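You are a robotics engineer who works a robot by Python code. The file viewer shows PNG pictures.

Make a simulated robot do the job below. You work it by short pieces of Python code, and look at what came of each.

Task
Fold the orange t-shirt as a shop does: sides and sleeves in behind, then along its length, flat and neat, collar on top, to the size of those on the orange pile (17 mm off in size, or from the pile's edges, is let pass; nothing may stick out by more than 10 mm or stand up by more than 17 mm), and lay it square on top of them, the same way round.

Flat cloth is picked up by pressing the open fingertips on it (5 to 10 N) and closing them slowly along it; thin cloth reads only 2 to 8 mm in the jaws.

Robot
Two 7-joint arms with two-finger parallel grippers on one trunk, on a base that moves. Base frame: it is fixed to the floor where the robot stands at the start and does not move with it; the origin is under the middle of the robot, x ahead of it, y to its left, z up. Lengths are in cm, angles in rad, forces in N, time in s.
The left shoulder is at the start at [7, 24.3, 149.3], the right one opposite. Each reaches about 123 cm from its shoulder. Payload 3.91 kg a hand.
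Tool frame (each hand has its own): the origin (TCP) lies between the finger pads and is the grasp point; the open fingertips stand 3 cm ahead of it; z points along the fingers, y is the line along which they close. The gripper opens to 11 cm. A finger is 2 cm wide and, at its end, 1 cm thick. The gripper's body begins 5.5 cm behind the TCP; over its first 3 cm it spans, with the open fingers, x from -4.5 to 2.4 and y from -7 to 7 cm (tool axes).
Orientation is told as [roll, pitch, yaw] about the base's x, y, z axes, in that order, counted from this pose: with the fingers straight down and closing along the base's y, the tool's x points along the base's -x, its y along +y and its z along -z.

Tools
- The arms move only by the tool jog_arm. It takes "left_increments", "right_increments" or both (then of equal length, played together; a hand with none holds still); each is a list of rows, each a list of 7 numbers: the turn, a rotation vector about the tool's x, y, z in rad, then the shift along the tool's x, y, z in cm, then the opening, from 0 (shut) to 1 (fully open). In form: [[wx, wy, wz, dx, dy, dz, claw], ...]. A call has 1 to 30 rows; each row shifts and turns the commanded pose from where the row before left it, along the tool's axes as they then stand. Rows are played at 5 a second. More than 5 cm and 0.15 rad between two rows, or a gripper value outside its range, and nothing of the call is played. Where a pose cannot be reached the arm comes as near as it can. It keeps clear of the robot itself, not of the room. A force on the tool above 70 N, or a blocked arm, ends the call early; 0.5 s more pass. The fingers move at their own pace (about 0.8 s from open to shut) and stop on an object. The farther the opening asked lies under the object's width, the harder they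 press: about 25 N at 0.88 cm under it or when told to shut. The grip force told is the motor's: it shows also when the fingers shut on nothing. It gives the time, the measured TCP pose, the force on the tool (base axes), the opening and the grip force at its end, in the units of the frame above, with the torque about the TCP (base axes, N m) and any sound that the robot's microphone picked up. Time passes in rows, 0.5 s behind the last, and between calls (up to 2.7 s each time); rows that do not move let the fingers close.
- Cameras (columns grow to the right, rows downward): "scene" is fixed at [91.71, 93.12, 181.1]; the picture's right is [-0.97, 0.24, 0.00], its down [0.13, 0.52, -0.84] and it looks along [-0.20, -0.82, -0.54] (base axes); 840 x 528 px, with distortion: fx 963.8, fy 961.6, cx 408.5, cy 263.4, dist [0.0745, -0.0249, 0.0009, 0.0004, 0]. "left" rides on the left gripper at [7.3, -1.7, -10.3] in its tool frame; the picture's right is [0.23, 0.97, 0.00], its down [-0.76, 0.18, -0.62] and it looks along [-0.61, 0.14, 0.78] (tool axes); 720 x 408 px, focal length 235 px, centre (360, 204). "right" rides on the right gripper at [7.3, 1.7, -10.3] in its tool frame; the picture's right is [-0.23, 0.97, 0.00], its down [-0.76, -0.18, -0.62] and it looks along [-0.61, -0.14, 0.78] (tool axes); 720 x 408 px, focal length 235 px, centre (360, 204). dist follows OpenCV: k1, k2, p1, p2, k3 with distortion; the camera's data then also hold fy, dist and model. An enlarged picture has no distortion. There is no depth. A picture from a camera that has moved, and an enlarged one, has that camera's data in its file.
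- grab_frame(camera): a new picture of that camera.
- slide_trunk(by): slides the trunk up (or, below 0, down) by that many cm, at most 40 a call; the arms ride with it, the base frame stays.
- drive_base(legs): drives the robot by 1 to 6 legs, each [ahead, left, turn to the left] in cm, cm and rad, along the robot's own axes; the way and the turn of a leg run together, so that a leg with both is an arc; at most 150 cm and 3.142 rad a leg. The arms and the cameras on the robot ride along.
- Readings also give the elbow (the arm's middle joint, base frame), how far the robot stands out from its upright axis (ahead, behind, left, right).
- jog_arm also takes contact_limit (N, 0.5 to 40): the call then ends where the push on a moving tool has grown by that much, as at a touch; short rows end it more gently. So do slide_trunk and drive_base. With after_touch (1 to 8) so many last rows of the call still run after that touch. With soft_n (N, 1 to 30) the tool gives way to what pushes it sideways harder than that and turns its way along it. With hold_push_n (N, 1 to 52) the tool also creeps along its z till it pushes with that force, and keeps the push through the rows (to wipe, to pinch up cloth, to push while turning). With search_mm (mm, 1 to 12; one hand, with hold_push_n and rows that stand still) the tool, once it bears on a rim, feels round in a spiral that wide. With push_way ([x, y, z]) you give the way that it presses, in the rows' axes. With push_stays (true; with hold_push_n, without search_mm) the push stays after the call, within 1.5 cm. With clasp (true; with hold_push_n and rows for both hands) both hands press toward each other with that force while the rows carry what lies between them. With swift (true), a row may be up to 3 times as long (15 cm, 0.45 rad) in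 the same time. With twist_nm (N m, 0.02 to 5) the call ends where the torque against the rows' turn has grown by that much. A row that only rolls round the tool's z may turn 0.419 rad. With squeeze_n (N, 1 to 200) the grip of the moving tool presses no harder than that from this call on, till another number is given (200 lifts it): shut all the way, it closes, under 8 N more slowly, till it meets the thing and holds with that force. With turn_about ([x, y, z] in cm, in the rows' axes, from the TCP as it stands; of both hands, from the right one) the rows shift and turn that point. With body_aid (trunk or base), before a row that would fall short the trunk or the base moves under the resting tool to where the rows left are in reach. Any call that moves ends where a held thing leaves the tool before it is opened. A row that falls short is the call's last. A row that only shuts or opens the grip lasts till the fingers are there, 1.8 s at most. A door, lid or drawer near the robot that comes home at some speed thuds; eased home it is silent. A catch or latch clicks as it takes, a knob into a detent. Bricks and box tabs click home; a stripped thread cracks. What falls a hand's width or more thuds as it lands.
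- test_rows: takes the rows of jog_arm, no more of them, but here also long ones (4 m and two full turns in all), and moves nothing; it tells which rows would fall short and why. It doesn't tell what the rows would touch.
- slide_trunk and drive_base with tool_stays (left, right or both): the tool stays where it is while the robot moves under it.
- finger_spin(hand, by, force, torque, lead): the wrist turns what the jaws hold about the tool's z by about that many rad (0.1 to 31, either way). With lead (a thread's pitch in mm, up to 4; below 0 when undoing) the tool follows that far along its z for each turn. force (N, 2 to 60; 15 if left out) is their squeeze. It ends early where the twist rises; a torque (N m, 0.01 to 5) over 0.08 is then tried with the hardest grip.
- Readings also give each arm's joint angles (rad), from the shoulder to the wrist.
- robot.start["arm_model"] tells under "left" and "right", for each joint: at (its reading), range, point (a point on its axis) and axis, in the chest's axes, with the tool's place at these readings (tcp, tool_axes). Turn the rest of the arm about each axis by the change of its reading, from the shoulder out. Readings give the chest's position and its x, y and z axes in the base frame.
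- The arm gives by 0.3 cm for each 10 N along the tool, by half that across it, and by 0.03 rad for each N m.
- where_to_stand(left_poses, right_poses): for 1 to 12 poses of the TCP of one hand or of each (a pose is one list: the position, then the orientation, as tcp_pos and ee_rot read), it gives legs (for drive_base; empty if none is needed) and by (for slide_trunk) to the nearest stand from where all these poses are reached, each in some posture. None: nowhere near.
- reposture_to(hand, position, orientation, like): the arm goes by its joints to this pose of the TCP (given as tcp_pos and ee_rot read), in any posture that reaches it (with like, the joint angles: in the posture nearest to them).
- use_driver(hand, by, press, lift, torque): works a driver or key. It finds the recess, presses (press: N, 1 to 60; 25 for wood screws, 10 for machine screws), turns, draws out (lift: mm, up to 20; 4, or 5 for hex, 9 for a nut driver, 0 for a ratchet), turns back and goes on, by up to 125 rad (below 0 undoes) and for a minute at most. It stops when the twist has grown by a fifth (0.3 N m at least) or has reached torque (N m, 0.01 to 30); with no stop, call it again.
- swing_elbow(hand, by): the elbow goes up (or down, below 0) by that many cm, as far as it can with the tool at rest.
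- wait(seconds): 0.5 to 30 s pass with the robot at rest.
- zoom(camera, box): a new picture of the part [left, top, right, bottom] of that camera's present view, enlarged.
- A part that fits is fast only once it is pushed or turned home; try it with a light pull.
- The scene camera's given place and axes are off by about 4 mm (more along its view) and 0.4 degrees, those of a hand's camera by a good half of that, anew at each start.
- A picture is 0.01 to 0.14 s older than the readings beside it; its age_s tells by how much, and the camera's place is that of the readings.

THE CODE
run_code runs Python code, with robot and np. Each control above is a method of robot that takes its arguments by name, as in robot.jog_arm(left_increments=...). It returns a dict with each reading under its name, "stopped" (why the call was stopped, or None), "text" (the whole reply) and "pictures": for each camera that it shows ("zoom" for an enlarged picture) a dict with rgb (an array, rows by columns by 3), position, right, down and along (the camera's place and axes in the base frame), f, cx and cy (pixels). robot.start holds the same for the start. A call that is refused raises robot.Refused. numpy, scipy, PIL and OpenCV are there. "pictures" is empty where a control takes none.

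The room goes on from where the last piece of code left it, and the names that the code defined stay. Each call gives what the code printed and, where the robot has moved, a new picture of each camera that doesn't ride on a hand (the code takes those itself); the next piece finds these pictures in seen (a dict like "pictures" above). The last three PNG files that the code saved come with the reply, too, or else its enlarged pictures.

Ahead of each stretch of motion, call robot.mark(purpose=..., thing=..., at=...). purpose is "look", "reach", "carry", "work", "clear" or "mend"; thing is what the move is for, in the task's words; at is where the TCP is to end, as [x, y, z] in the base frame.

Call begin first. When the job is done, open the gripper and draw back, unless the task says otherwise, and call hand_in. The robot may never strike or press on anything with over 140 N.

Request:
begin()

```text
The code runs in /workdir/runs/start0.
t: 0.0
left_tcp_pos: [80.81, -7.91, 106.56]
left_ee_rot: [0.002, 0.0, 0.0]
left_contact_force: [0.0, 0.0, 0.0]
left_wrist_torque: [0.0, 0.0, 0.0]
left_grip_width: 10.99
left_finger_force: 0.1
left_joint angles: [1.124, 0.283, -1.367, 1.447, 1.133, -1.581, 1.117]
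left_elbow: [55.1, 35.8, 127.1]
right_tcp_pos: [40.53, -49.76, 103.55]
right_ee_rot: [0.0, 0.0, 0.0]
right_contact_force: [0.0, 0.0, 0.0]
right_wrist_torque: [0.0, 0.0, 0.0]
right_grip_width: 10.99
right_finger_force: 0.1
right_joint angles: [-0.374, 0.508, 0.379, 2.311, 0.656, -1.998, 0.098]
right_elbow: [-6.8, -51.8, 104.7]
trunk travel left (down, up): [-93.8, 0.2]
robot x, y, heading: [-0.38, -0.04, 0.006]
stands out: [86.0, 27.0, 44.0, 61.0]
chest position: [1.03, -0.4, 149.24]
chest axes: [[1.0, 0.0, -0.0069], [0.0, 1.0, 0.0027], [0.0069, -0.0027, 1.0]]
at 0 s; pictures: scene
```

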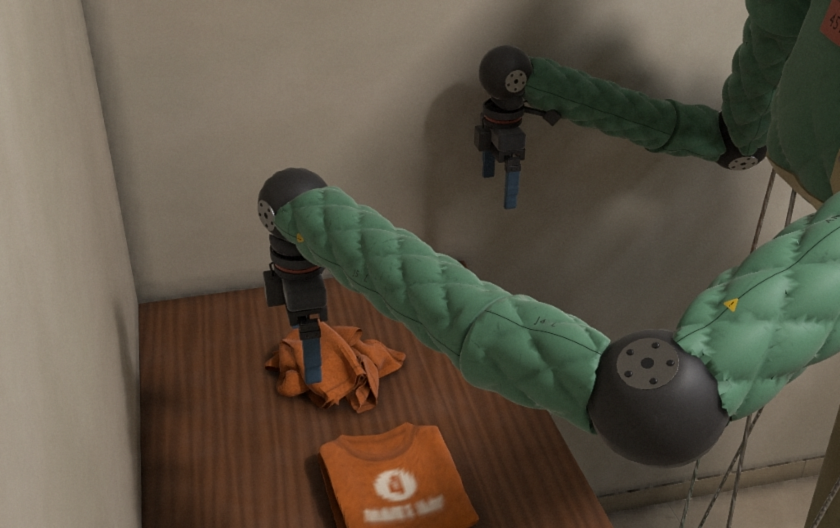

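```python
from PIL import Image
import json
print(robot.start.keys())
print(robot.start['text'] if 'text' in robot.start else '')
print(robot.start['arm_model'])
def save(p,name):
    Image.fromarray(p['rgb']).save(name)
L=robot.grab_frame(camera='left'); R=robot.grab_frame(camera='right'); S=robot.grab_frame(camera='scene')
for r in (L,R,S):
    print(r['text'])
    for k,p in r['pictures'].items():
        print(k,{a:b for a,b in p.items() if a!='rgb'})
save(L['pictures']['left'],'l0.png');save(R['pictures']['right'],'r0.png');save(S['pictures']['scene'],'s0.png')
```

```text
dict_keys(['stopped', 'text', 't', 'left_tcp_pos', 'left_ee_rot', 'left_contact_force', 'left_wrist_torque', 'left_grip_width', 'left_finger_force', 'left_joint angles', 'left_elbow', 'right_tcp_pos', 'right_ee_rot', 'right_contact_force', 'right_wrist_torque', 'right_grip_width', 'right_finger_force', 'right_joint angles', 'right_elbow', 'trunk travel left (down, up)', 'robot x, y, heading', 'stands out', 'chest position', 'chest axes', 'pictures', 'arm_model'])
t: 0.0
left_tcp_pos: [80.81, -7.91, 106.56]
left_ee_rot: [0.002, 0.0, 0.0]
left_contact_force: [0.0, 0.0, 0.0]
left_wrist_torque: [0.0, 0.0, 0.0]
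left_grip_width: 10.99
left_finger_force: 0.1
left_joint angles: [1.124, 0.283, -1.367, 1.447, 1.133, -1.581, 1.117]
left_elbow: [55.1, 35.8, 127.1]
right_tcp_pos: [40.53, -49.76, 103.55]
right_ee_rot: [0.0, 0.0, 0.0]
right_contact_force: [0.0, 0.0, 0.0]
right_wrist_torque: [0.0, 0.0, 0.0]
right_grip_width: 10.99
right_finger_force: 0.1
right_joint angles: [-0.374, 0.508, 0.379, 2.311, 0.656, -1.998, 0.098]
right_elbow: [-6.8, -51.8, 104.7]
trunk travel left (down, up): [-93.8, 0.2]
robot x, y, heading: [-0.38, -0.04, 0.006]
stands out: [86.0, 27.0, 44.0, 61.0]
chest position: [1.03, -0.4, 149.24]
chest axes: [[1.0, 0.0, -0.0069], [0.0, 1.0, 0.0027], [0.0069, -0.0027, 1.0]]
{'left': {'at': [1.12329, 0.28239, -1.36589, 1.44758, 1.1322, -1.5804, 1.11736], 'range': [[-1.15192, 2.96706], [-0.40143, 2.56563], [-2.56563, 2.56563], [0.03491, 2.51327], [-2.86234, 2.86234], [-2.00713, 2.00713], [-3.00197, 3.00197]], 'point': [[5.97, 15.99, 0.07], [5.97, 24.65, 0.05], [20.07, 29.15, -6.61], [54.19, 36.17, -21.88], [64.23, 23.26, -23.12], [79.09, -7.25, -22.47], [79.16, -7.27, -27.97]], 'axis': [[0.0, -1.0, 0.0027], [0.4265, 0.0024, 0.9045], [-0.8687, -0.2776, 0.4103], [-0.3663, -0.1978, -0.9092], [-0.4378, 0.8989, -0.0192], [-0.8989, -0.438, -0.0097], [-0.0129, 0.0044, 0.9999]], 'slides': [False, False, False, False, False, False, False], 'tcp': [79.33, -7.33, -41.46], 'tool_axes': [[-0.9999, 0.0, -0.0129], [0.0001, 1.0, -0.0044], [0.0129, -0.0044, -0.9999]]}, 'right': {'at': [-0.3742, 0.50807, 0.37839, 2.31012, 0.65642, -1.9991, 0.09721], 'range': [[-1.15192, 2.96706], [-0.40143, 2.56563], [-2.56563, 2.56563], [0.03491, 2.51327], [-2.86234, 2.86234], [-2.00713, 2.00713], [-3.00197, 3.00197]], 'point': [[5.97, -15.19, 0.16], [5.97, -23.85, 0.18], [0.88, -31.78, -13.03], [-7.54, -51.48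, -44.46], [8.31, -52.18, -40.29], [38.86, -49.11, -25.81], [38.93, -49.14, -31.31]], 'axis': [[0.0, -1.0, 0.0027], [-0.9333, 0.001, 0.3592], [-0.3138, -0.4887, -0.814], [-0.1824, -0.8103, 0.5568], [0.9, 0.0905, 0.4265], [0.0971, -0.9953, 0.0061], [0.0129, -0.0049, -0.9999]], 'slides': [False, False, False, False, False, False, False], 'tcp': [39.1, -49.21, -44.81], 'tool_axes': [[-0.9999, -0.0002, -0.0129], [-0.0001, 1.0, -0.0049], [0.0129, -0.0049, -0.9999]]}}
taken
left {'position': array([ 73.63,  -9.53, 116.82]), 'right': array([-2.284e-01,  9.736e-01,  4.000e-04]), 'down': array([0.7612, 0.1783, 0.6236]), 'along': array([ 0.607 ,  0.1427, -0.7817]), 'f': 235.4, 'cx': 360.0, 'cy': 204.0, 'age_s': 0.029}
taken
right {'position': array([ 33.28, -48.05, 113.79]), 'right': array([2.257e-01, 9.742e-01, 2.000e-04]), 'down': array([ 0.7616, -0.1766,  0.6235]), 'along': array([ 0.6074, -0.1406, -0.7818]), 'f': 235.4, 'cx': 360.0, 'cy': 204.0, 'age_s': 0.048}
taken
scene {'position': array([ 91.71,  93.12, 181.1 ]), 'right': array([-0.9709,  0.2393,  0.    ]), 'down': array([ 0.1285,  0.5215, -0.8435]), 'along': array([-0.2018, -0.819 , -0.5371]), 'f': 963.8, 'cx': 408.5, 'cy': 263.4, 'fy': 961.6, 'dist': array([ 0.0745, -0.0249,  0.0009,  0.0004,  0.    ]), 'model': 'radial', 'age_s': 0.035}
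at 0 s; pictures: l0.png, r0.png, s0.png
```

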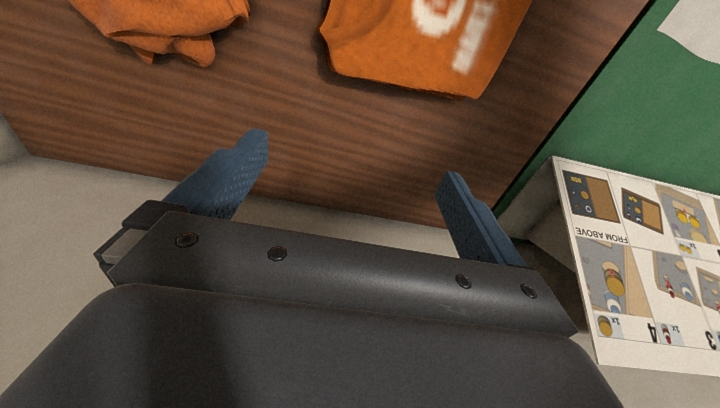

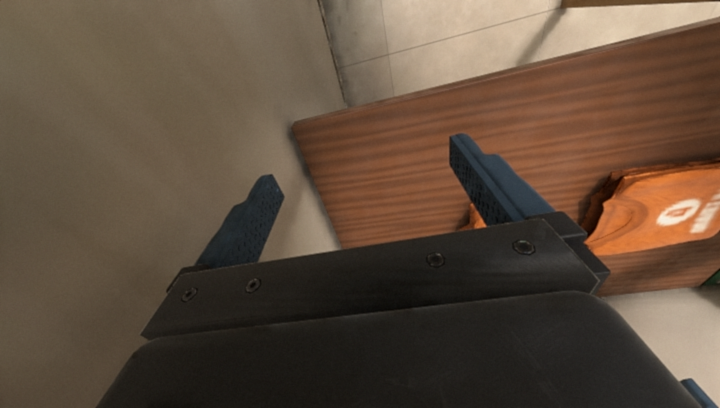

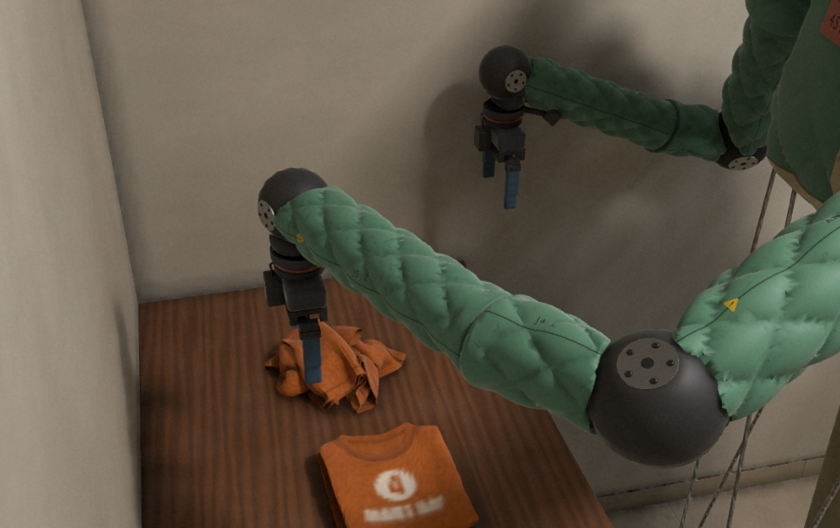

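```python
import cv2
from scipy.spatial.transform import Rotation as Rot
def ray(p,u,v):
    if 'dist' in p and p.get('dist') is not None and np.any(np.array(p['dist'])!=0):
        K=np.array([[p['f'],0,p['cx']],[0,p.get('fy',p['f']),p['cy']],[0,0,1.]])
        xy=cv2.undistortPoints(np.array([[[u,v]]],float),K,np.array(p['dist'],float))[0,0]
    else:
        xy=((u-p['cx'])/p['f'],(v-p['cy'])/p.get('fy',p['f']))
    d=xy[0]*np.array(p['right'])+xy[1]*np.array(p['down'])+np.array(p['along'])
    return np.array(p['position'],float),d/np.linalg.norm(d)
def onz(p,u,v,z):
    o,d=ray(p,u,v); return o+d*(z-o[2])/d[2]
def proj(p,X):
    X=np.atleast_2d(np.array(X,float))-np.array(p['position'])
    c=np.stack([X@np.array(p['right']),X@np.array(p['down']),X@np.array(p['along'])],-1)
    x=c[:,0]/c[:,2];y=c[:,1]/c[:,2]
    if p.get('dist') is not None:
        k1,k2,p1,p2,k3=p['dist'];r2=x*x+y*y;f=1+k1*r2+k2*r2*r2+k3*r2**3
        x,y=x*f+2*p1*x*y+p2*(r2+2*x*x),y*f+p1*(r2+2*y*y)+2*p2*x*y
    return np.stack([x*p['f']+p['cx'],y*p.get('fy',p['f'])+p['cy']],-1)
def tri(*obs):
    A=np.zeros((3,3));b=np.zeros(3);rs=[]
    for p,u,v in obs:
        o,d=ray(p,u,v);M=np.eye(3)-np.outer(d,d);A+=M;b+=M@o;rs.append((o,M))
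    X=np.linalg.solve(A,b)
    return X,[np.linalg.norm(M@(X-o)) for o,M in rs]
l0=L['pictures']['left'];r0=R['pictures']['right'];s0=S['pictures']['scene']
z1=robot.zoom(camera='scene',box=[240,300,440,426])['pictures']['zoom']
z2=robot.zoom(camera='scene',box=[300,402,500,528])['pictures']['zoom']
z3=robot.zoom(camera='left',box=[280,0,560,158])['pictures']['zoom']
save(z1,'z1.png');save(z2,'z2.png');save(z3,'z3.png')
for z in (z1,z2,z3): print(z['rgb'].shape,{a:b for a,b in z.items() if a!='rgb'})
```

```text
(526, 840, 3) {'position': array([ 91.71,  93.12, 181.1 ]), 'right': array([-0.9709,  0.2393,  0.    ]), 'down': array([ 0.1285,  0.5215, -0.8435]), 'along': array([-0.2018, -0.819 , -0.5371]), 'f': 4024.0, 'cx': 705.0, 'cy': -153.0, 'age_s': 0.035}
(526, 840, 3) {'position': array([ 91.71,  93.12, 181.1 ]), 'right': array([-0.9709,  0.2393,  0.    ]), 'down': array([ 0.1285,  0.5215, -0.8435]), 'along': array([-0.2018, -0.819 , -0.5371]), 'f': 4052.9, 'cx': 455.7, 'cy': -582.7, 'age_s': 0.035}
(408, 720, 3) {'position': array([ 73.63,  -9.53, 116.82]), 'right': array([-2.284e-01,  9.736e-01,  4.000e-04]), 'down': array([0.7612, 0.1783, 0.6236]), 'along': array([ 0.607 ,  0.1427, -0.7817]), 'f': 605.2, 'cx': 205.7, 'cy': 524.6, 'age_s': 0.029}
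at 0 s; pictures: z1.png, z2.png, z3.png
```

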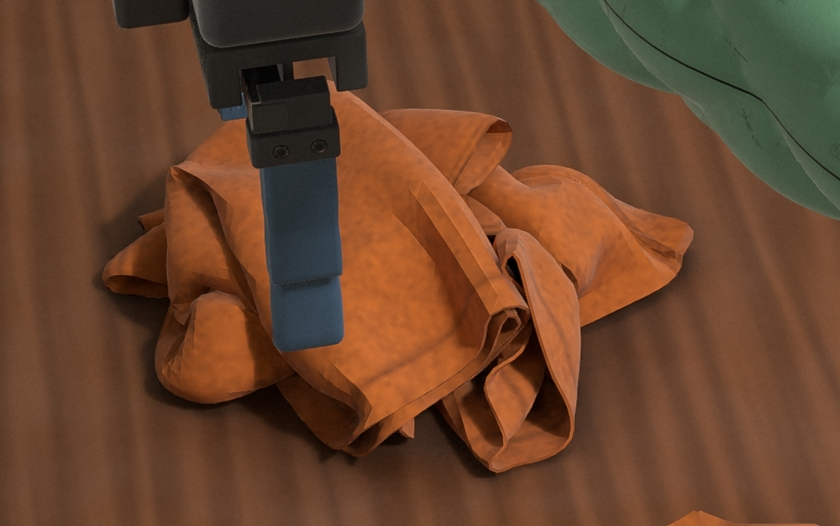

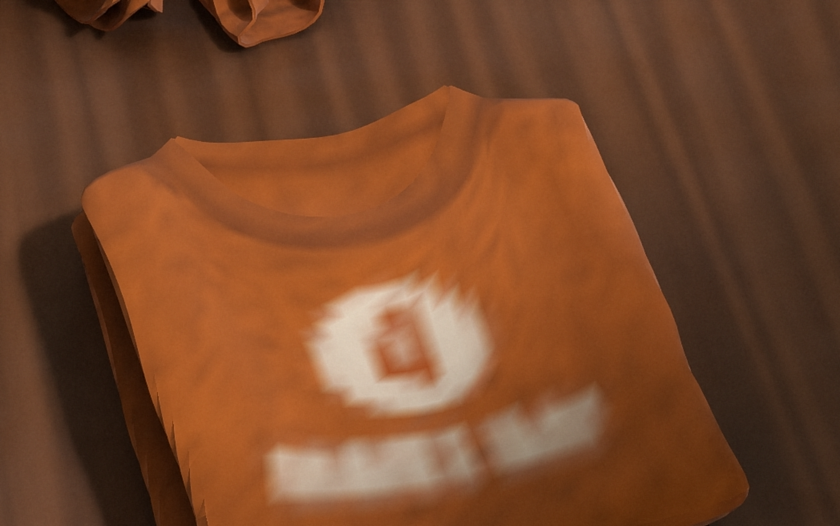

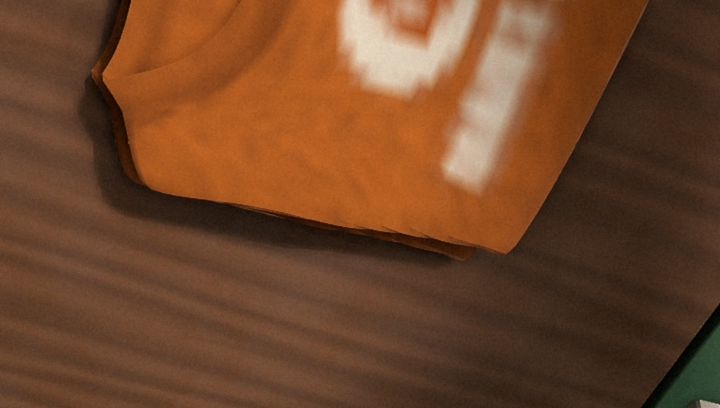

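```python
print('table far right',tri((s0,139,303),(l0,30,155)))
print('pile shoulder far',tri((z2,85,193),(z3,143,183)))
print('pile collar far',tri((z2,177,138),(z3,103,78)))
zr=robot.zoom(camera='right',box=[540,130,720,280])['pictures']['zoom'];save(zr,'z1.png')
def topview(p,z,x0,x1,y0,y1,s=8,grid=10):
    # image: up=+x, left=+y
    H=int((x1-x0)*s);W=int((y1-y0)*s)
    xs=x1-(np.arange(H)+.5)/s; ys=y1-(np.arange(W)+.5)/s
    X,Y=np.meshgrid(xs,ys,indexing='ij')
    P=np.stack([X.ravel(),Y.ravel(),np.full(X.size,z)],-1)
    uv=proj(p,P); 
    front=((P-p['position'])@p['along'])>0
    uv[~front]=-10
    uv=uv.reshape(H,W,2).astype(np.float32)
    im=cv2.remap(p['rgb'],uv[...,0],uv[...,1],cv2.INTER_CUBIC)
    im=np.ascontiguousarray(im)
    if grid:
        ov=im.copy()
        for x in np.arange(np.ceil(x0/grid)*grid,x1,grid):
            r=int((x1-x)*s);cv2.line(ov,(0,r),(W,r),(0,255,255),1)
        for y in np.arange(np.ceil(y0/grid)*grid,y1,grid):
            c=int((y1-y)*s);cv2.line(ov,(c,0),(c,H),(0,255,255),1)
        im=cv2.addWeighted(ov,.3,im,.7,0)
        for x in np.arange(np.ceil(x0/grid)*grid,x1,grid):
            r=int((x1-x)*s);cv2.putText(im,'%g'%x,(2,r-2),0,.4,(255,255,255),1)
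        for y in np.arange(np.ceil(y0/grid)*grid,y1,grid):
            c=int((y1-y)*s);cv2.putText(im,'%g'%y,(c+2,12),0,.4,(255,255,255),1)
    return im
```

```text
table far right (array([104.77604272, -60.48691433,  79.70735307]), [np.float64(0.16753273186919174), np.float64(0.16753273186917908)])
pile shoulder far (array([ 79.45953644, -11.23383665,  82.82673524]), [np.float64(0.20278238558057735), np.float64(0.20278238558058773)])
pile collar far (array([ 75.76915031, -13.76521605,  82.28314465]), [np.float64(0.20315129607291293), np.float64(0.2031512960729108)])
at 0 s; pictures: z1.png
```

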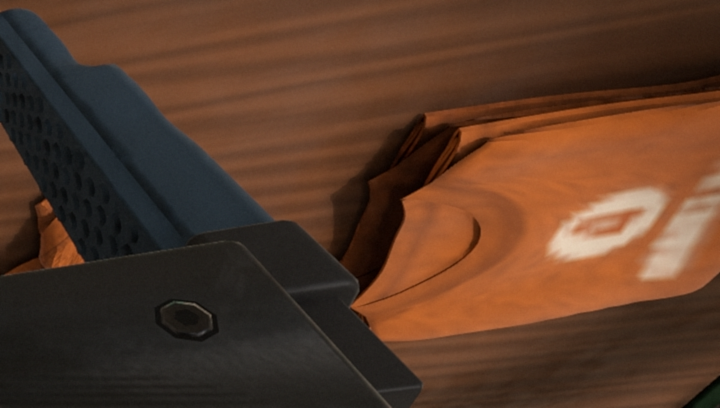

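```python
for n,p in (('a',s0),('b',l0),('c',r0)):
    Image.fromarray(topview(p,79,20,120,-80,70,s=6)).save(n+'.png')
```

```text
at 0 s; pictures: a.png, b.png, c.png
```

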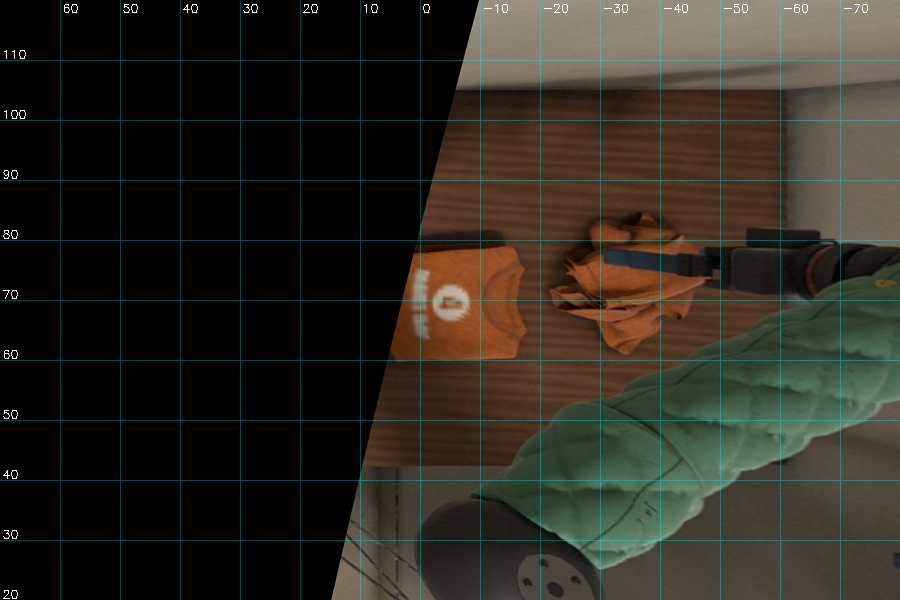

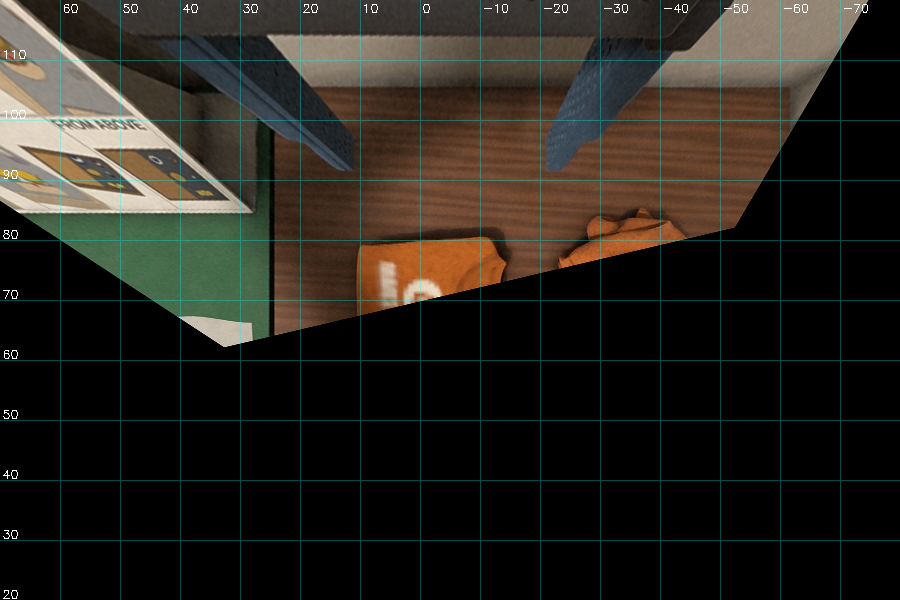

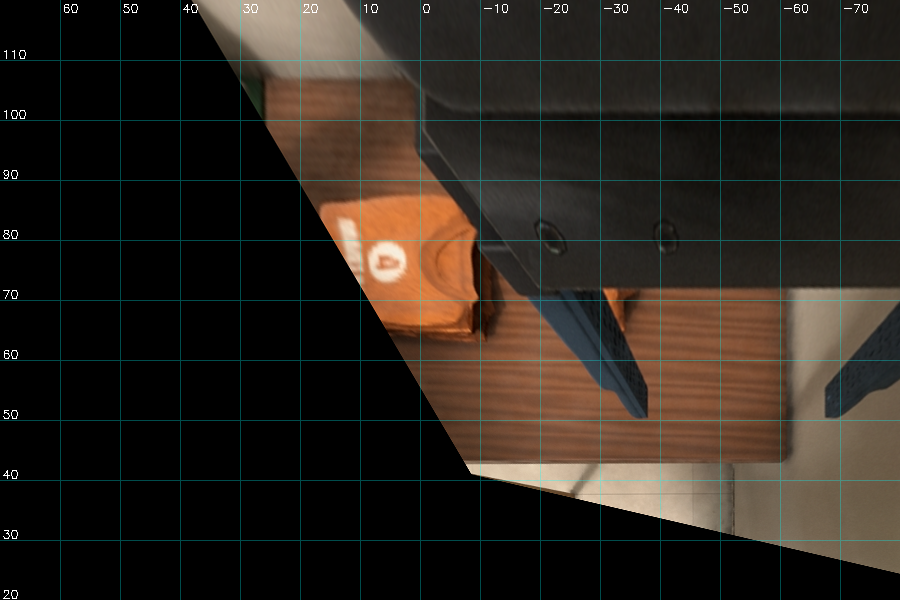

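```python
print('floor/wall junction',onz(r0,322,0,0),onz(r0,347,103,0))
print('skirt top',onz(r0,317,0,8),onz(r0,342,103,8))
print('scene skirting',onz(s0,620,512,0),onz(s0,830,477,0))
# wall corner line in scene
for uv in [(80,0),(105,130),(137,290)]:
    o,d=ray(s0,*uv)
    print([ (o+d*(x-o[0])/d[0]).round(1) for x in (105.5,106,107,108)])
for z in (81.5,82.5,83.5):
    print(z,[onz(z2,*uv,z).round(1)[:2] for uv in [(85,193),(177,138),(450,86),(578,103),(748,490),(320,218),(330,247)]])
    print(z,[onz(z3,*uv,z).round(1)[:2] for uv in [(143,183),(103,78),(512,252),(645,5)]])
    print(z,[onz(zr,*uv,z).round(1)[:2] for uv in [(490,140),(402,200),(355,305),(385,340)]])
print(tri((z2,450,86),(zr,402,200)),tri((z2,177,138),(zr,355,305)),tri((z2,578,103),(zr,490,140)))
zz=robot.zoom(camera='right',box=[280,0,720,250])['pictures']['zoom'];save(zz,'z1.png')
zz=robot.zoom(camera='left',box=[40,0,280,136])['pictures']['zoom'];save(zz,'z2.png')
zz=robot.zoom(camera='left',box=[480,0,720,408])['pictures']['zoom'];save(zz,'z3.png')
```

```text
floor/wall junction [ 25.61653361 -60.51364404   0.        ] [ 62.36013522 -60.91421459   0.        ]
skirt top [ 25.77175861 -61.29300535   8.        ] [ 59.83223737 -62.09588729   8.        ]
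scene skirting [ 3.29892748e-01 -5.91640743e+01  2.84217094e-14] [-56.76509468 -58.11071628   0.        ]
[array([105.5, -65.7, 134. ]), array([106. , -71.4, 132.3]), array([107. , -83. , 128.9]), array([108. , -94.5, 125.5])]
[array([105.5, -65.6, 111.9]), array([106. , -71.3, 109.4]), array([107. , -82.9, 104.4]), array([108. , -94.4,  99.4])]
[array([105.5, -69.9,  76.3]), array([106. , -75.8,  72.5]), array([107. , -87.6,  64.9]), array([108. , -99.5,  57.3])]
81.5 [array([ 79.1, -12.5]), array([ 75.4, -14.5]), array([ 65.3, -14.9]), array([ 61. , -12.9]), array([60.6,  6.2]), array([71.3, -9.3]), array([71.3, -7.9])]
81.5 [array([ 79.9, -11.4]), array([ 76. , -13.9]), array([78.6,  8.9]), array([67.9,  9.1])]
81.5 [array([63.9, -9. ]), array([ 67.9, -12.3]), array([ 78.2, -11.7]), array([83.2, -8. ])]
82.5 [array([ 79.2, -11.5]), array([ 75.6, -13.5]), array([ 65.6, -13.8]), array([ 61.3, -11.8]), array([60.9,  7.1]), array([71.5, -8.3]), array([71.5, -6.9])]
82.5 [array([ 79.7, -11.3]), array([ 76. , -13.8]), array([78.4,  8.4]), array([68.1,  8.6])]
82.5 [array([ 63. , -10.2]), array([ 66.8, -13.4]), array([ 76.8, -12.9]), array([81.7, -9.3])]
83.5 [array([ 79.4, -10.4]), array([ 75.8, -12.4]), array([ 65.8, -12.7]), array([ 61.7, -10.8]), array([61.2,  7.9]), array([71.8, -7.3]), array([71.7, -5.8])]
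83.5 [array([ 79.5, -11.3]), array([ 75.9, -13.7]), array([78.3,  7.9]), array([68.3,  8.1])]
83.5 [array([ 62. , -11.5]), array([ 65.7, -14.5]), array([ 75.4, -14. ]), array([ 80.1, -10.5])]
(array([ 65.96744433, -13.76541971,  82.84547885]), [np.float64(0.4117900225526759), np.float64(0.41179002255266905)]) (array([ 75.87081662, -13.3119959 ,  82.90728997]), [np.float64(0.2917530282453811), np.float64(0.291753028245368)]) (array([ 61.85100409, -11.18288228,  83.32361143]), [np.float64(0.32549458635059564), np.float64(0.32549458635057965)])
at 0 s; pictures: z1.png, z2.png, z3.png
```

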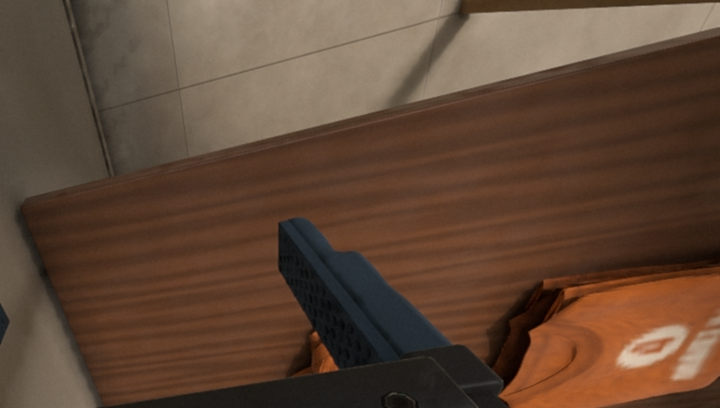

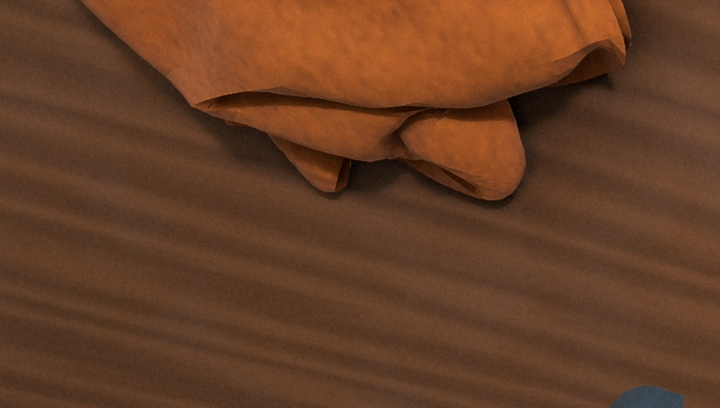

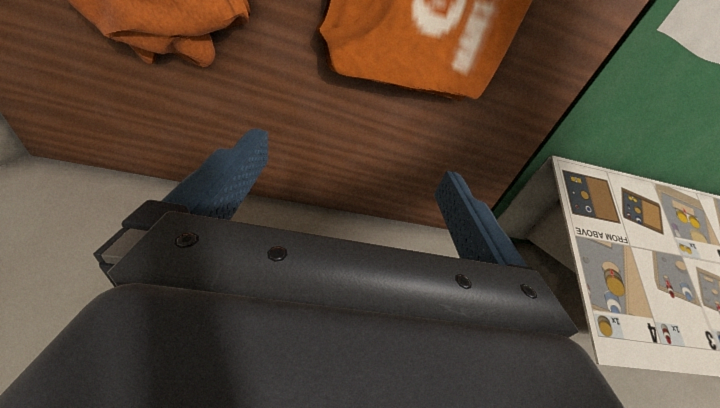

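```python
from scipy.spatial.transform import Slerp
R0=np.diag([-1.,1,-1])
TZ=79.3
state=dict(robot.start)
def upd(r):
    for k,v in r.items():
        if k not in('pictures',): state[k]=v
    return r
def RM(rpy): return Rot.from_euler('xyz',rpy).as_matrix()@R0
def RPY(R): return Rot.from_matrix(R@R0.T).as_euler('xyz')
def pose(h): return np.array(state[h+'_tcp_pos'],float),RM(state[h+'_ee_rot'])
def ori(yaw=0,tilt=0,roll=0):
    # degrees. yaw about z; tilt>0: fingers lean away from the camera side (forward at yaw 0); roll about forward axis
    return (Rot.from_euler('z',yaw,degrees=True)*Rot.from_euler('y',-tilt,degrees=True)*Rot.from_euler('x',roll,degrees=True)).as_matrix()@R0
claw={'left':1.0,'right':1.0}
def rows_from(h,poses,start=None):
    p,R=pose(h) if start is None else start
    rows=[]
    for q,Q,c in poses:
        w=Rot.from_matrix(R.T@Q).as_rotvec(); d=R.T@(np.array(q)-p)
        rows.append([*map(float,w),*map(float,d),float(c)]); p,R=np.array(q,float),Q
    return rows
def brief(r,hs=('left','right')):
    print('t',r.get('t'),'stopped:',r.get('stopped'))
    for h in hs:
        print(' ',h,'p',r[h+'_tcp_pos'],'rot',r[h+'_ee_rot'],'F',r[h+'_contact_force'],'w',r[h+'_grip_width'],'gf',r[h+'_finger_force'],'elb',r[h+'_elbow'],'q',r[h+'_joint angles'])
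    print('  base',r['robot x, y, heading'],'chest',r['chest position'],'out',r['stands out'])
t=robot.test_rows(left_increments=rows_from('left',[([65,-30,108],ori(0,-20),1)]))
print(t)
t=robot.test_rows(right_increments=rows_from('right',[([62,-42,108],ori(0,-20),1)]))
print(t)
for P in ([95,-50,82],[75,-50,82],[50,-50,82],[95,-20,82]):
    print(P,robot.test_rows(left_increments=rows_from('left',[(P,ori(0,0),1)]))['text'])
    print(P,robot.test_rows(right_increments=rows_from('right',[(P,ori(0,0),1)]))['text'])
```

```text
{'stopped': None, 'text': 'every row is in reach', 'every row is in reach': '', 'pictures': {}}
{'stopped': None, 'text': 'every row is in reach', 'every row is in reach': '', 'pictures': {}}
[95, -50, 82] left hand would fall short: row 1 (row 1: the arm would meet the robot's body; short by 24.4 cm and 0.0 rad; no clear posture reaches the last pose from here; it does with the base 14.1 cm ahead and -14.1 to the left and the trunk moved by -30.0; with body_aid the robot looks for a place from which the rows are in reach)
[95, -50, 82] every row is in reach
[75, -50, 82] left hand would fall short: row 1 (row 1: the arm would meet the robot's body; short by 14.7 cm and 0.0 rad; no clear posture reaches the last pose from here; it does with the base 7.1 cm ahead and -7.1 to the left and the trunk moved by -15.0; with body_aid the robot looks for a place from which the rows are in reach)
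[75, -50, 82] every row is in reach
[50, -50, 82] left hand would fall short: row 1 (row 1: the arm would meet the robot's body; short by 8.4 cm and 0.0 rad; no clear posture reaches the last pose from here; it does with the base 0.0 cm ahead and -10.0 to the left; it does with the tool turned by [-0.524, 0.0, 0.0] rad about the base axes; with body_aid the robot looks for a place from which the rows are in reach)
[50, -50, 82] every row is in reach
[95, -20, 82] left hand would fall short: row 1 (row 1: the arm is stretched; short by 6.0 cm and 0.0 rad; the last pose is in reach with the trunk moved by -15.0 cm; with body_aid the robot looks for a place from which the rows are in reach)
[95, -20, 82] every row is in reach
at 0 s; pictures: scene
```

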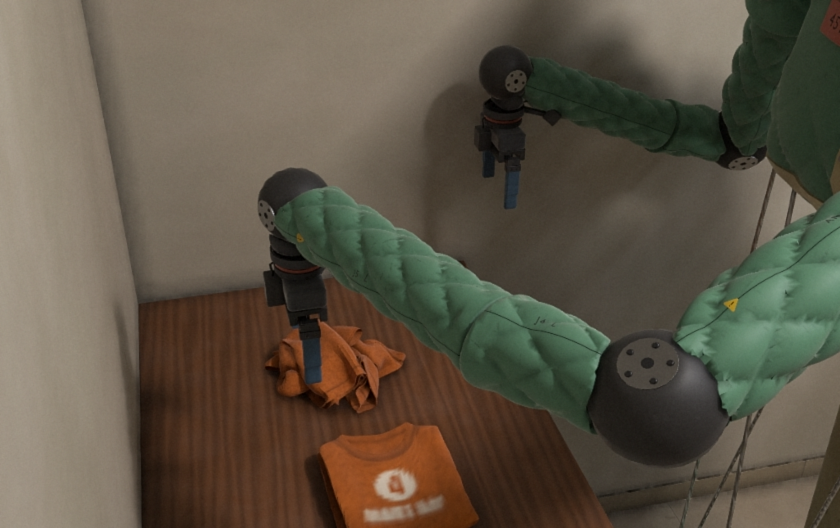

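```python
AM=robot.start['arm_model']
def fk(h,q,chest=None,axes=None):
    m=AM[h]; Rm=np.eye(3); t=np.zeros(3); pts=[];axs=[]
    for i in range(7):
        a=np.array(m['axis'][i]);a=a/np.linalg.norm(a);p=np.array(m['point'][i])
        pts.append(Rm@p+t);axs.append(Rm@a)
        Ri=Rot.from_rotvec(a*(q[i]-m['at'][i])).as_matrix()
        t=Rm@(p-Ri@p)+t; Rm=Rm@Ri
    tcp=Rm@np.array(m['tcp'])+t; T=Rm@np.array(m['tool_axes']).T
    C=np.array(state['chest position'] if chest is None else chest);A=np.array(state['chest axes'] if axes is None else axes).T
    return A@tcp+C,A@T,[A@p+C for p in pts],[A@a for a in axs]
for h in('left','right'):
    p,T,pts,_=fk(h,state[h+'_joint angles']);print(p.round(2),RPY(T).round(3),pts[3].round(1),state[h+'_tcp_pos'],state[h+'_elbow'])
def ik(h,q,P,Q,n=30,**kw):
    q=np.array(q,float);rg=np.array(AM[h]['range'])
    for _ in range(n):
        p,T,pts,axs=fk(h,q,**kw)
        e=np.r_[(np.array(P)-p),30*Rot.from_matrix(Q@T.T).as_rotvec()]
        if np.linalg.norm(e)<.02:break
        J=np.array([np.r_[np.cross(a,p-o),30*a] for o,a in zip(pts,axs)]).T
        dq=J.T@np.linalg.solve(J@J.T+4*np.eye(6),e)
        dq*=min(1,.2/np.abs(dq).max());q=np.clip(q+dq,rg[:,0]+.02,rg[:,1]-.02)
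    return q,np.linalg.norm(e)
def mj(s): return s*s*(3-2*s)
def path(h,wps,step=3.5,astep=.11,n=None,start=None,c0=None,ease=True):
    """wps: list of (pos,R,claw). smooth corners; returns pose list"""
    p,R=pose(h) if start is None else start
    c=claw[h] if c0 is None else c0
    P=[p]+[np.array(w[0],float) for w in wps];Rs=[R]+[w[1] for w in wps];C=[c]+[w[2] for w in wps]
    L=[max(np.linalg.norm(P[i+1]-P[i])/step,Rot.from_matrix(Rs[i].T@Rs[i+1]).magnitude()/astep,1e-3) for i in range(len(wps))]
    S=np.r_[0,np.cumsum(L)]
    if n is None: n=max(1,int(np.ceil(S[-1]*(1.15 if ease else 1))))
    u=np.arange(1,n+1)/n
    if ease and n>3: u=.6*u+.4*mj(u)
    s=np.clip(u*S[-1],0,S[-1]); sl=Slerp(S,Rot.from_matrix(np.array(Rs)))
    P=np.array(P)
    return [(np.array([np.interp(x,S,P[:,k]) for k in range(3)]),sl(x).as_matrix(),float(np.interp(x,S,C))) for x in s]
def predict(h,poses,q=None,**kw):
    q=state[h+'_joint angles'] if q is None else q;out=[]
    for P,Q,c in poses:
        q,e=ik(h,q,P,Q,**kw);out.append((fk(h,q,**kw)[2][3].round(0),round(e,1)))
    print(h,'elbow y min',min(o[0][1] for o in out),'end',out[-1],'maxerr',max(o[1] for o in out),'q',q.round(2))
    return q
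def play(left=None,right=None,check=True,quiet=False,**kw):
    a={}
    if left is not None and right is not None:
        n=max(len(left),len(right));left=left+[left[-1]]*(n-len(left));right=right+[right[-1]]*(n-len(right))
    N=len(left if left is not None else right)
    rows={h:rows_from(h,ps) for h,ps in(('left',left),('right',right)) if ps is not None}
    for i in range(0,N,30):
        a={h+'_increments':r[i:i+30] for h,r in rows.items()}
        if check:
            t=robot.test_rows(**a)['text']
            if 'every row is in reach' not in t: print('NOT PLAYED:',t);return None
        r=upd(robot.jog_arm(**a,**kw))
        for h,rr in rows.items(): claw[h]=rr[i:i+30][-1][6]
        if r['stopped']:break
    if not quiet: brief(r,list(rows))
    return r
def pic(cam,name=None,box=None):
    p=robot.grab_frame(camera=cam)['pictures'][cam] if box is None else robot.zoom(camera=cam,box=[int(b) for b in box])['pictures']['zoom']
    if name: save(p,name+'.png')
    return p
ps=path('right',[([66,-37,104],ori(0,0),1)])
predict('right',ps)
robot.mark(purpose='reach',thing='orange t-shirt',at=[66,-37,104])
r=play(right=ps)
r1=pic('right','a');r1z=pic('right','b',[230,0,520,164])
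```

```text
[ 80.1   -7.54 107.19] [-0.    -0.005  0.   ] [ 55.1  35.9 127.1] [80.81, -7.91, 106.56] [55.1, 35.8, 127.1]
[ 39.85 -49.49 104.08] [-0.003 -0.008 -0.001] [ -6.8 -51.8 104.7] [40.53, -49.76, 103.55] [-6.8, -51.8, 104.7]
right elbow y min -56.0 end (array([ 22., -53., 105.]), np.float64(0.0)) maxerr 0.0 q [ 0.25  0.56 -0.2   1.92  0.66 -1.99  0.39]
t 0.9 stopped: stopped in row 3 (right hand): the arm was blocked (forearm on something outside); the commanded pose is now the measured one
  right p [41.78, -48.9, 103.41] rot [0.002, 0.004, 0.0] F [-0.2, 0.0, 0.1] w 10.99 gf 0.0 elb [-5.7, -53.39, 105.5] q [-0.36, 0.546, 0.333, 2.297, 0.679, -1.981, 0.148]
  base [-0.38, -0.04, 0.006] chest [1.09, -0.27, 149.26] out [86.0, 27.0, 44.0, 62.0]
at 1 s; pictures: scene, a.png, b.png
```

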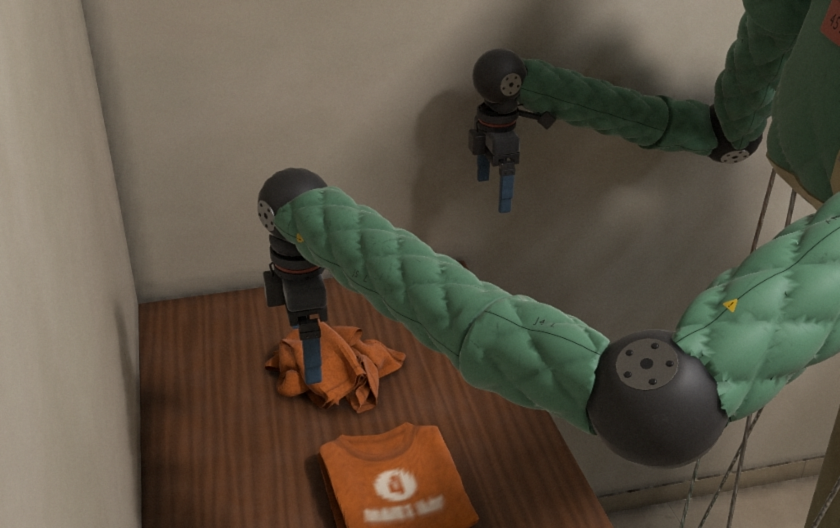

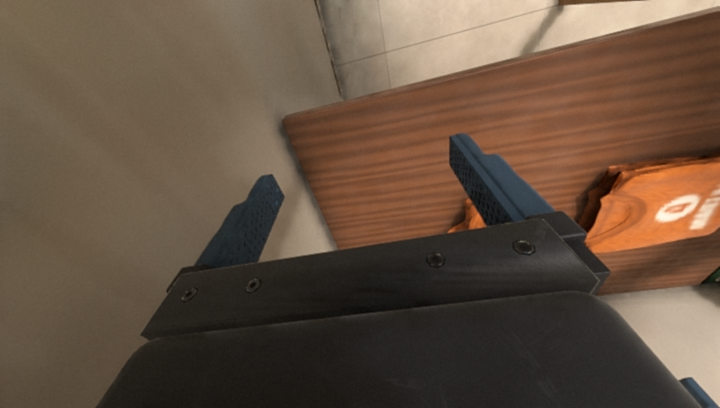

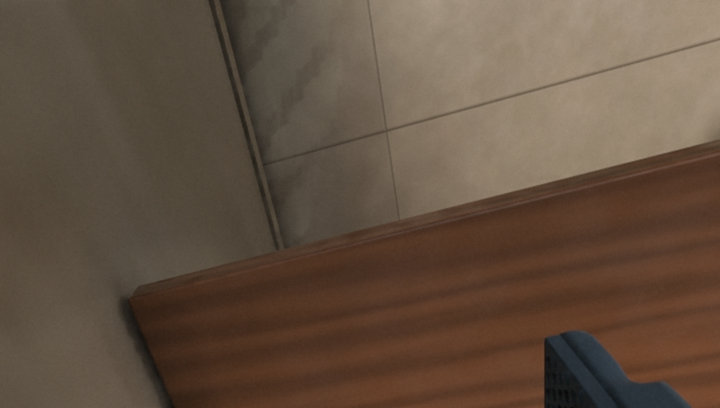

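```python
def chest_for(bx,by,hd,dz=0):
    Rz=Rot.from_euler('z',hd).as_matrix()
    A=Rz@np.array(robot.start['chest axes']).T
    C=Rz@np.array([1.4,-.37,149.24+dz])+[bx,by,0]
    return dict(chest=C,axes=A.T)
def swivel(h,P,Q,q0=None,**kw):
    """family of solutions along the null space, from a seed"""
    q,e=ik(h,state[h+'_joint angles'] if q0 is None else q0,P,Q,n=200,**kw)
    if e>.3: return []
    rg=np.array(AM[h]['range']);out=[]
    for sg in(1,-1):
        qq=q.copy();prev=None;lst=[]
        for i in range(60):
            p,T,pts,axs=fk(h,qq,**kw)
            J=np.array([np.r_[np.cross(a,p-o),30*a] for o,a in zip(pts,axs)]).T
            nv=np.linalg.svd(J)[2][-1]
            if prev is None: nv=nv*sg*np.sign(nv[2])
            elif nv@prev<0: nv=-nv
            prev=nv;qq=qq+.1*nv
            if np.any(qq<rg[:,0]+.02) or np.any(qq>rg[:,1]-.02):break
            qq,e=ik(h,qq,P,Q,n=5,**kw);lst.append(qq.copy())
        out=lst[::-1]+[q] if sg==1 else out+lst
    return [(x,fk(h,x,**kw)[2][3]) for x in out]
for base in [(0,0,0,0),(12,5,-.5,0),(12,5,-.5,-15)]:
    kw=chest_for(*base);print(base)
    for P,t in [((52,-53,82),0),((55,-12,82),0),((94,-53,82),0),((66,-37,104),0),((66,-45,130),60),((63,9,108),0)]:
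        s=swivel('right',P,ori(0,t),**kw)
        if not s: print(P,'none');continue
        E=np.array([e for _,e in s]);i=E[:,1].argmax()
        ok=[e for q,e in s if q[1]>0.05]
        print(P,'elbow y range',E[:,1].min().round(),E[:,1].max().round(),'most in',E[i].round(),s[i][0].round(2))
def to_now(P,Q,base):
    bx,by,hd,dz=base; x0,y0,h0=state['robot x, y, heading']
    Rz=Rot.from_euler('z',h0-hd).as_matrix()
    return Rz@(np.array(P)-[bx,by,dz])+[x0,y0,0],Rz@Q
for base in [(12,5,-.5,0),(12,5,-.5,-15),(16,5,-.6,-15)]:
    print(base)
    for P,yaw in [((52,-23,82),0),((94,-23,82),0),((94,-52,82),0),((55,-55,82),-30),((78,-13,86),-90),((78,9,110),-90)]:
        p,Q=to_now(P,ori(yaw),base)
        print(P,robot.where_to_stand(left_poses=[[*map(float,p),*map(float,RPY(Q))]])['text'].replace('\n',' '))
```

```text
(0, 0, 0, 0)
(52, -53, 82) elbow y range -74.0 -7.0 most in [ 31.  -7. 104.] [ 0.46 -0.38  1.21  1.77 -0.56 -1.58 -1.18]
(55, -12, 82) elbow y range -56.0 -5.0 most in [ 6. -5. 99.] [-0.11 -0.37  0.08  1.84 -0.36 -1.68 -0.17]
(94, -53, 82) elbow y range -46.0 -32.0 most in [ 54. -32. 123.] [ 1.07  0.08  1.59  0.42 -1.33 -1.12 -0.56]
(66, -37, 104) elbow y range -71.0 -53.0 most in [ 22. -53. 105.] [ 0.24  0.57 -0.2   1.93  0.66 -1.99  0.39]
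(66, -45, 130) elbow y range -78.0 -7.0 most in [ 39.  -7. 109.] [ 0.61 -0.37  0.82  2.33  0.09 -1.77 -0.86]
(63, 9, 108) elbow y range -40.0 -19.0 most in [ 58. -19. 168.] [ 1.99 -0.07 -2.53  1.85  1.91 -0.57  1.51]
(12, 5, -0.5, 0)
(52, -53, 82) elbow y range -70.0 -11.0 most in [ 25. -11.  99.] [ 0.16 -0.34  0.51  1.71 -0.38 -1.68 -1.03]
(55, -12, 82) elbow y range -54.0 2.0 most in [  7.   2. 100.] [-0.28 -0.34 -0.31  1.85 -0.4  -1.67 -0.31]
(94, -53, 82) none
(66, -37, 104) elbow y range -68.0 -49.0 most in [ 21. -49. 105.] [ 0.48  0.4  -0.65  1.89  0.65 -1.99  0.3 ]
(66, -45, 130) elbow y range -74.0 -15.0 most in [ 34. -15. 103.] [ 0.36 -0.35  0.25  2.28  0.27 -1.74 -0.64]
(63, 9, 108) elbow y range -40.0 -22.0 most in [ 58. -22. 166.] [ 1.96 -0.38 -2.28  1.89  1.75 -0.67  1.54]
(12, 5, -0.5, -15)
(52, -53, 82) elbow y range -73.0 -41.0 most in [  6. -41.  85.] [ 0.12  0.38 -0.15  1.94  0.42 -1.97 -0.21]
(55, -12, 82) elbow y range -58.0 -38.0 most in [ 16. -38.  84.] [ 0.27  0.27 -0.96  2.08  0.41 -1.99  0.61]
(94, -53, 82) elbow y range -52.0 -25.0 most in [ 53. -25. 106.] [ 0.93 -0.37  0.64  0.78 -0.71 -1.53 -0.64]
(66, -37, 104) elbow y range -69.0 -58.0 most in [ 37. -58. 158.] [ 2.11  0.41 -2.5   2.    1.85 -0.78  0.73]
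(66, -45, 130) elbow y range -74.0 -25.0 most in [ 43. -25.  94.] [ 0.63 -0.24  0.17  2.29  0.28 -1.98 -0.41]
(63, 9, 108) elbow y range -41.0 -18.0 most in [ 50. -18. 167.] [ 2.35 -0.37 -2.2   1.98  2.26 -0.59  1.21]
(12, 5, -0.5, 0)
(52, -23, 82) legs: [] by: 0.0
(94, -23, 82) legs: [] by: -20.0
(94, -52, 82) legs: [[22.5, -7.5, 0.0]] by: -10.0
(55, -55, 82) legs: [[7.5, -7.5, 0.0]] by: -10.0
(78, -13, 86) legs: [] by: 0.0
(78, 9, 110) legs: [] by: 0.0
(12, 5, -0.5, -15)
(52, -23, 82) legs: [] by: 0.0
(94, -23, 82) legs: [] by: -10.0
(94, -52, 82) legs: [[22.5, -7.5, 0.0]] by: 0.0
(55, -55, 82) legs: [[7.5, 0.0, 0.0]] by: 0.0
(78, -13, 86) legs: [] by: 0.0
(78, 9, 110) legs: [] by: 0.0
(16, 5, -0.6, -15)
(52, -23, 82) legs: [] by: 0.0
(94, -23, 82) legs: [] by: 0.0
(94, -52, 82) legs: [[15.0, -7.5, 0.0]] by: 0.0
(55, -55, 82) legs: [] by: -10.0
(78, -13, 86) legs: [] by: 0.0
(78, 9, 110) legs: [] by: 0.0
at 1 s; pictures: scene
```

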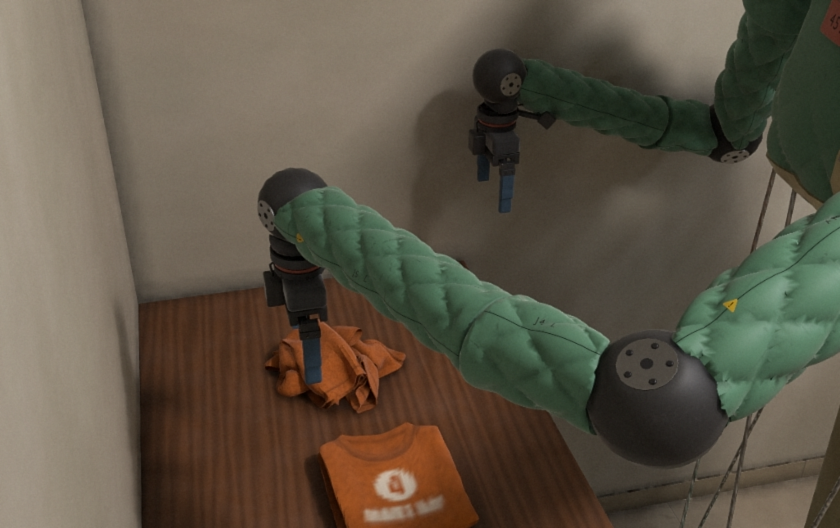

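```python
robot.mark(purpose='mend',thing='right arm clear of the wall',at=[48,-42,103.4])
r=upd(robot.drive_base(legs=[[6,7,0]]));brief(r)
tb=(14,5,-.5,0)
pR,QR=to_now((46,-44,98),ori(-10,25),tb); pL,QL=to_now((65,-32,104),ori(-15,0),tb)
print(pR,RPY(QR),pL,RPY(QL))
psR=path('right',[(pR,QR,1)]);psL=path('left',[(pL,QL,1)])
predict('right',psR);predict('left',psL)
```

```text
t 2.7 stopped: None
  left p [86.9, -0.26, 106.47] rot [0.0, 0.003, 0.002] F [-0.2, 0.3, -0.1] w 10.99 gf 0.1 elb [60.9, 43.3, 127.1] q [1.124, 0.284, -1.367, 1.45, 1.133, -1.581, 1.119]
  right p [47.91, -41.44, 103.49] rot [0.002, 0.007, 0.002] F [-0.5, 0.6, -0.1] w 10.99 gf 0.0 elb [0.3, -46.1, 105.4] q [-0.358, 0.546, 0.333, 2.299, 0.679, -1.984, 0.15]
  base [6.06, 7.22, 0.005] chest [7.24, 7.16, 149.26] out [86.0, 27.0, 44.0, 62.0]
[ 57.77214776 -20.18171116  98.        ] [ 5.55111512e-17 -4.36332313e-01  3.30467075e-01] [ 68.59477349  -0.4872761  104.        ] [0.         0.         0.24320061]
right elbow y min -45.0 end (array([  5., -38., 100.]), np.float64(0.0)) maxerr 0.0 q [-0.24  0.4  -0.09  2.27  0.39 -1.51  0.01]
left elbow y min 44.0 end (array([ 56.,  48., 121.]), np.float64(0.0)) maxerr 0.0 q [ 0.98  0.37 -1.4   1.83  1.03 -1.65  1.63]
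at 3 s; pictures: scene
```

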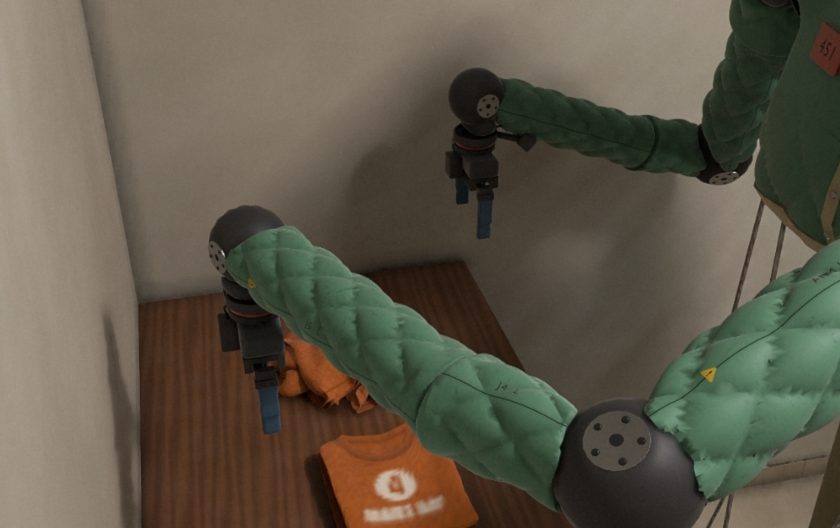

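```python
l1=pic('left','c')
pR,QR=to_now((45,-46,98),ori(-10,25),tb); pL,QL=to_now((65,-32,105),ori(-15,0),tb)
n=9
psR=path('right',[(pR,QR,1)],n=n);psL=path('left',[(pL,QL,1)],n=n)
robot.mark(purpose='reach',thing='orange t-shirt',at=[65,-32,105])
r=play(left=psL,right=psR)
```

```text
t 5.7 stopped: None
  left p [68.34, -0.57, 105.26] rot [0.002, -0.002, 0.239] F [-0.2, 0.0, -0.1] w 10.99 gf 0.0 elb [56.3, 48.3, 121.4] q [0.986, 0.382, -1.386, 1.869, 1.031, -1.674, 1.646]
  right p [57.59, -22.47, 98.16] rot [-0.002, -0.438, 0.332] F [-0.7, -0.1, 0.7] w 10.99 gf 0.1 elb [5.4, -46.0, 104.1] q [-0.246, 0.576, -0.143, 2.286, 0.463, -1.433, 0.15]
  base [6.03, 7.2, 0.003] chest [6.88, 7.0, 149.22] out [67.0, 27.0, 49.0, 63.0]
at 6 s; pictures: scene, c.png
```

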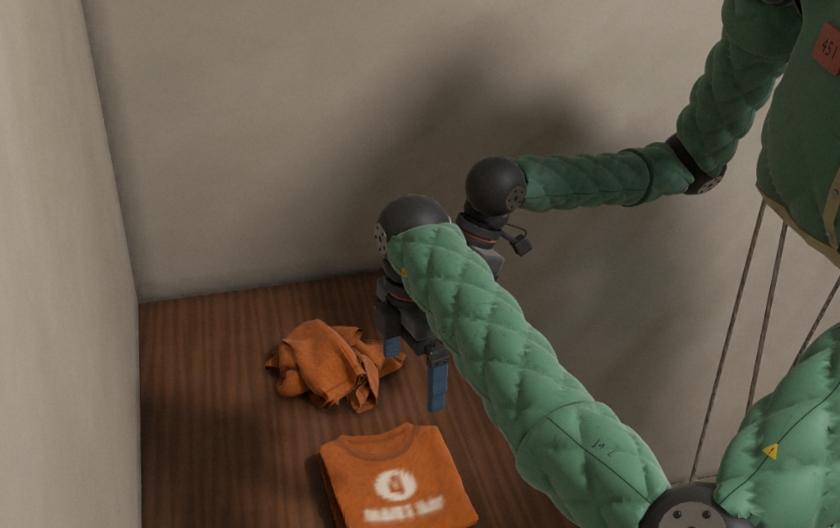

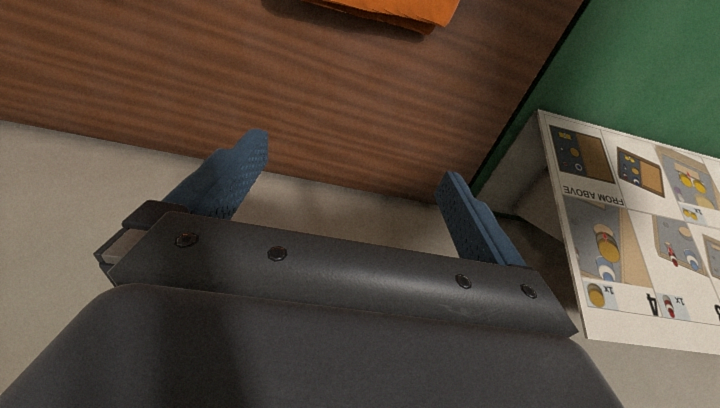

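```python
pileL=pic('left','a',[200,0,520,181]); pileLf=pic('left'); pileR=pic('right','b'); sh_s=pic('scene','c',[255,305,415,415])
```

```text
at 6 s; pictures: a.png, b.png, c.png
```

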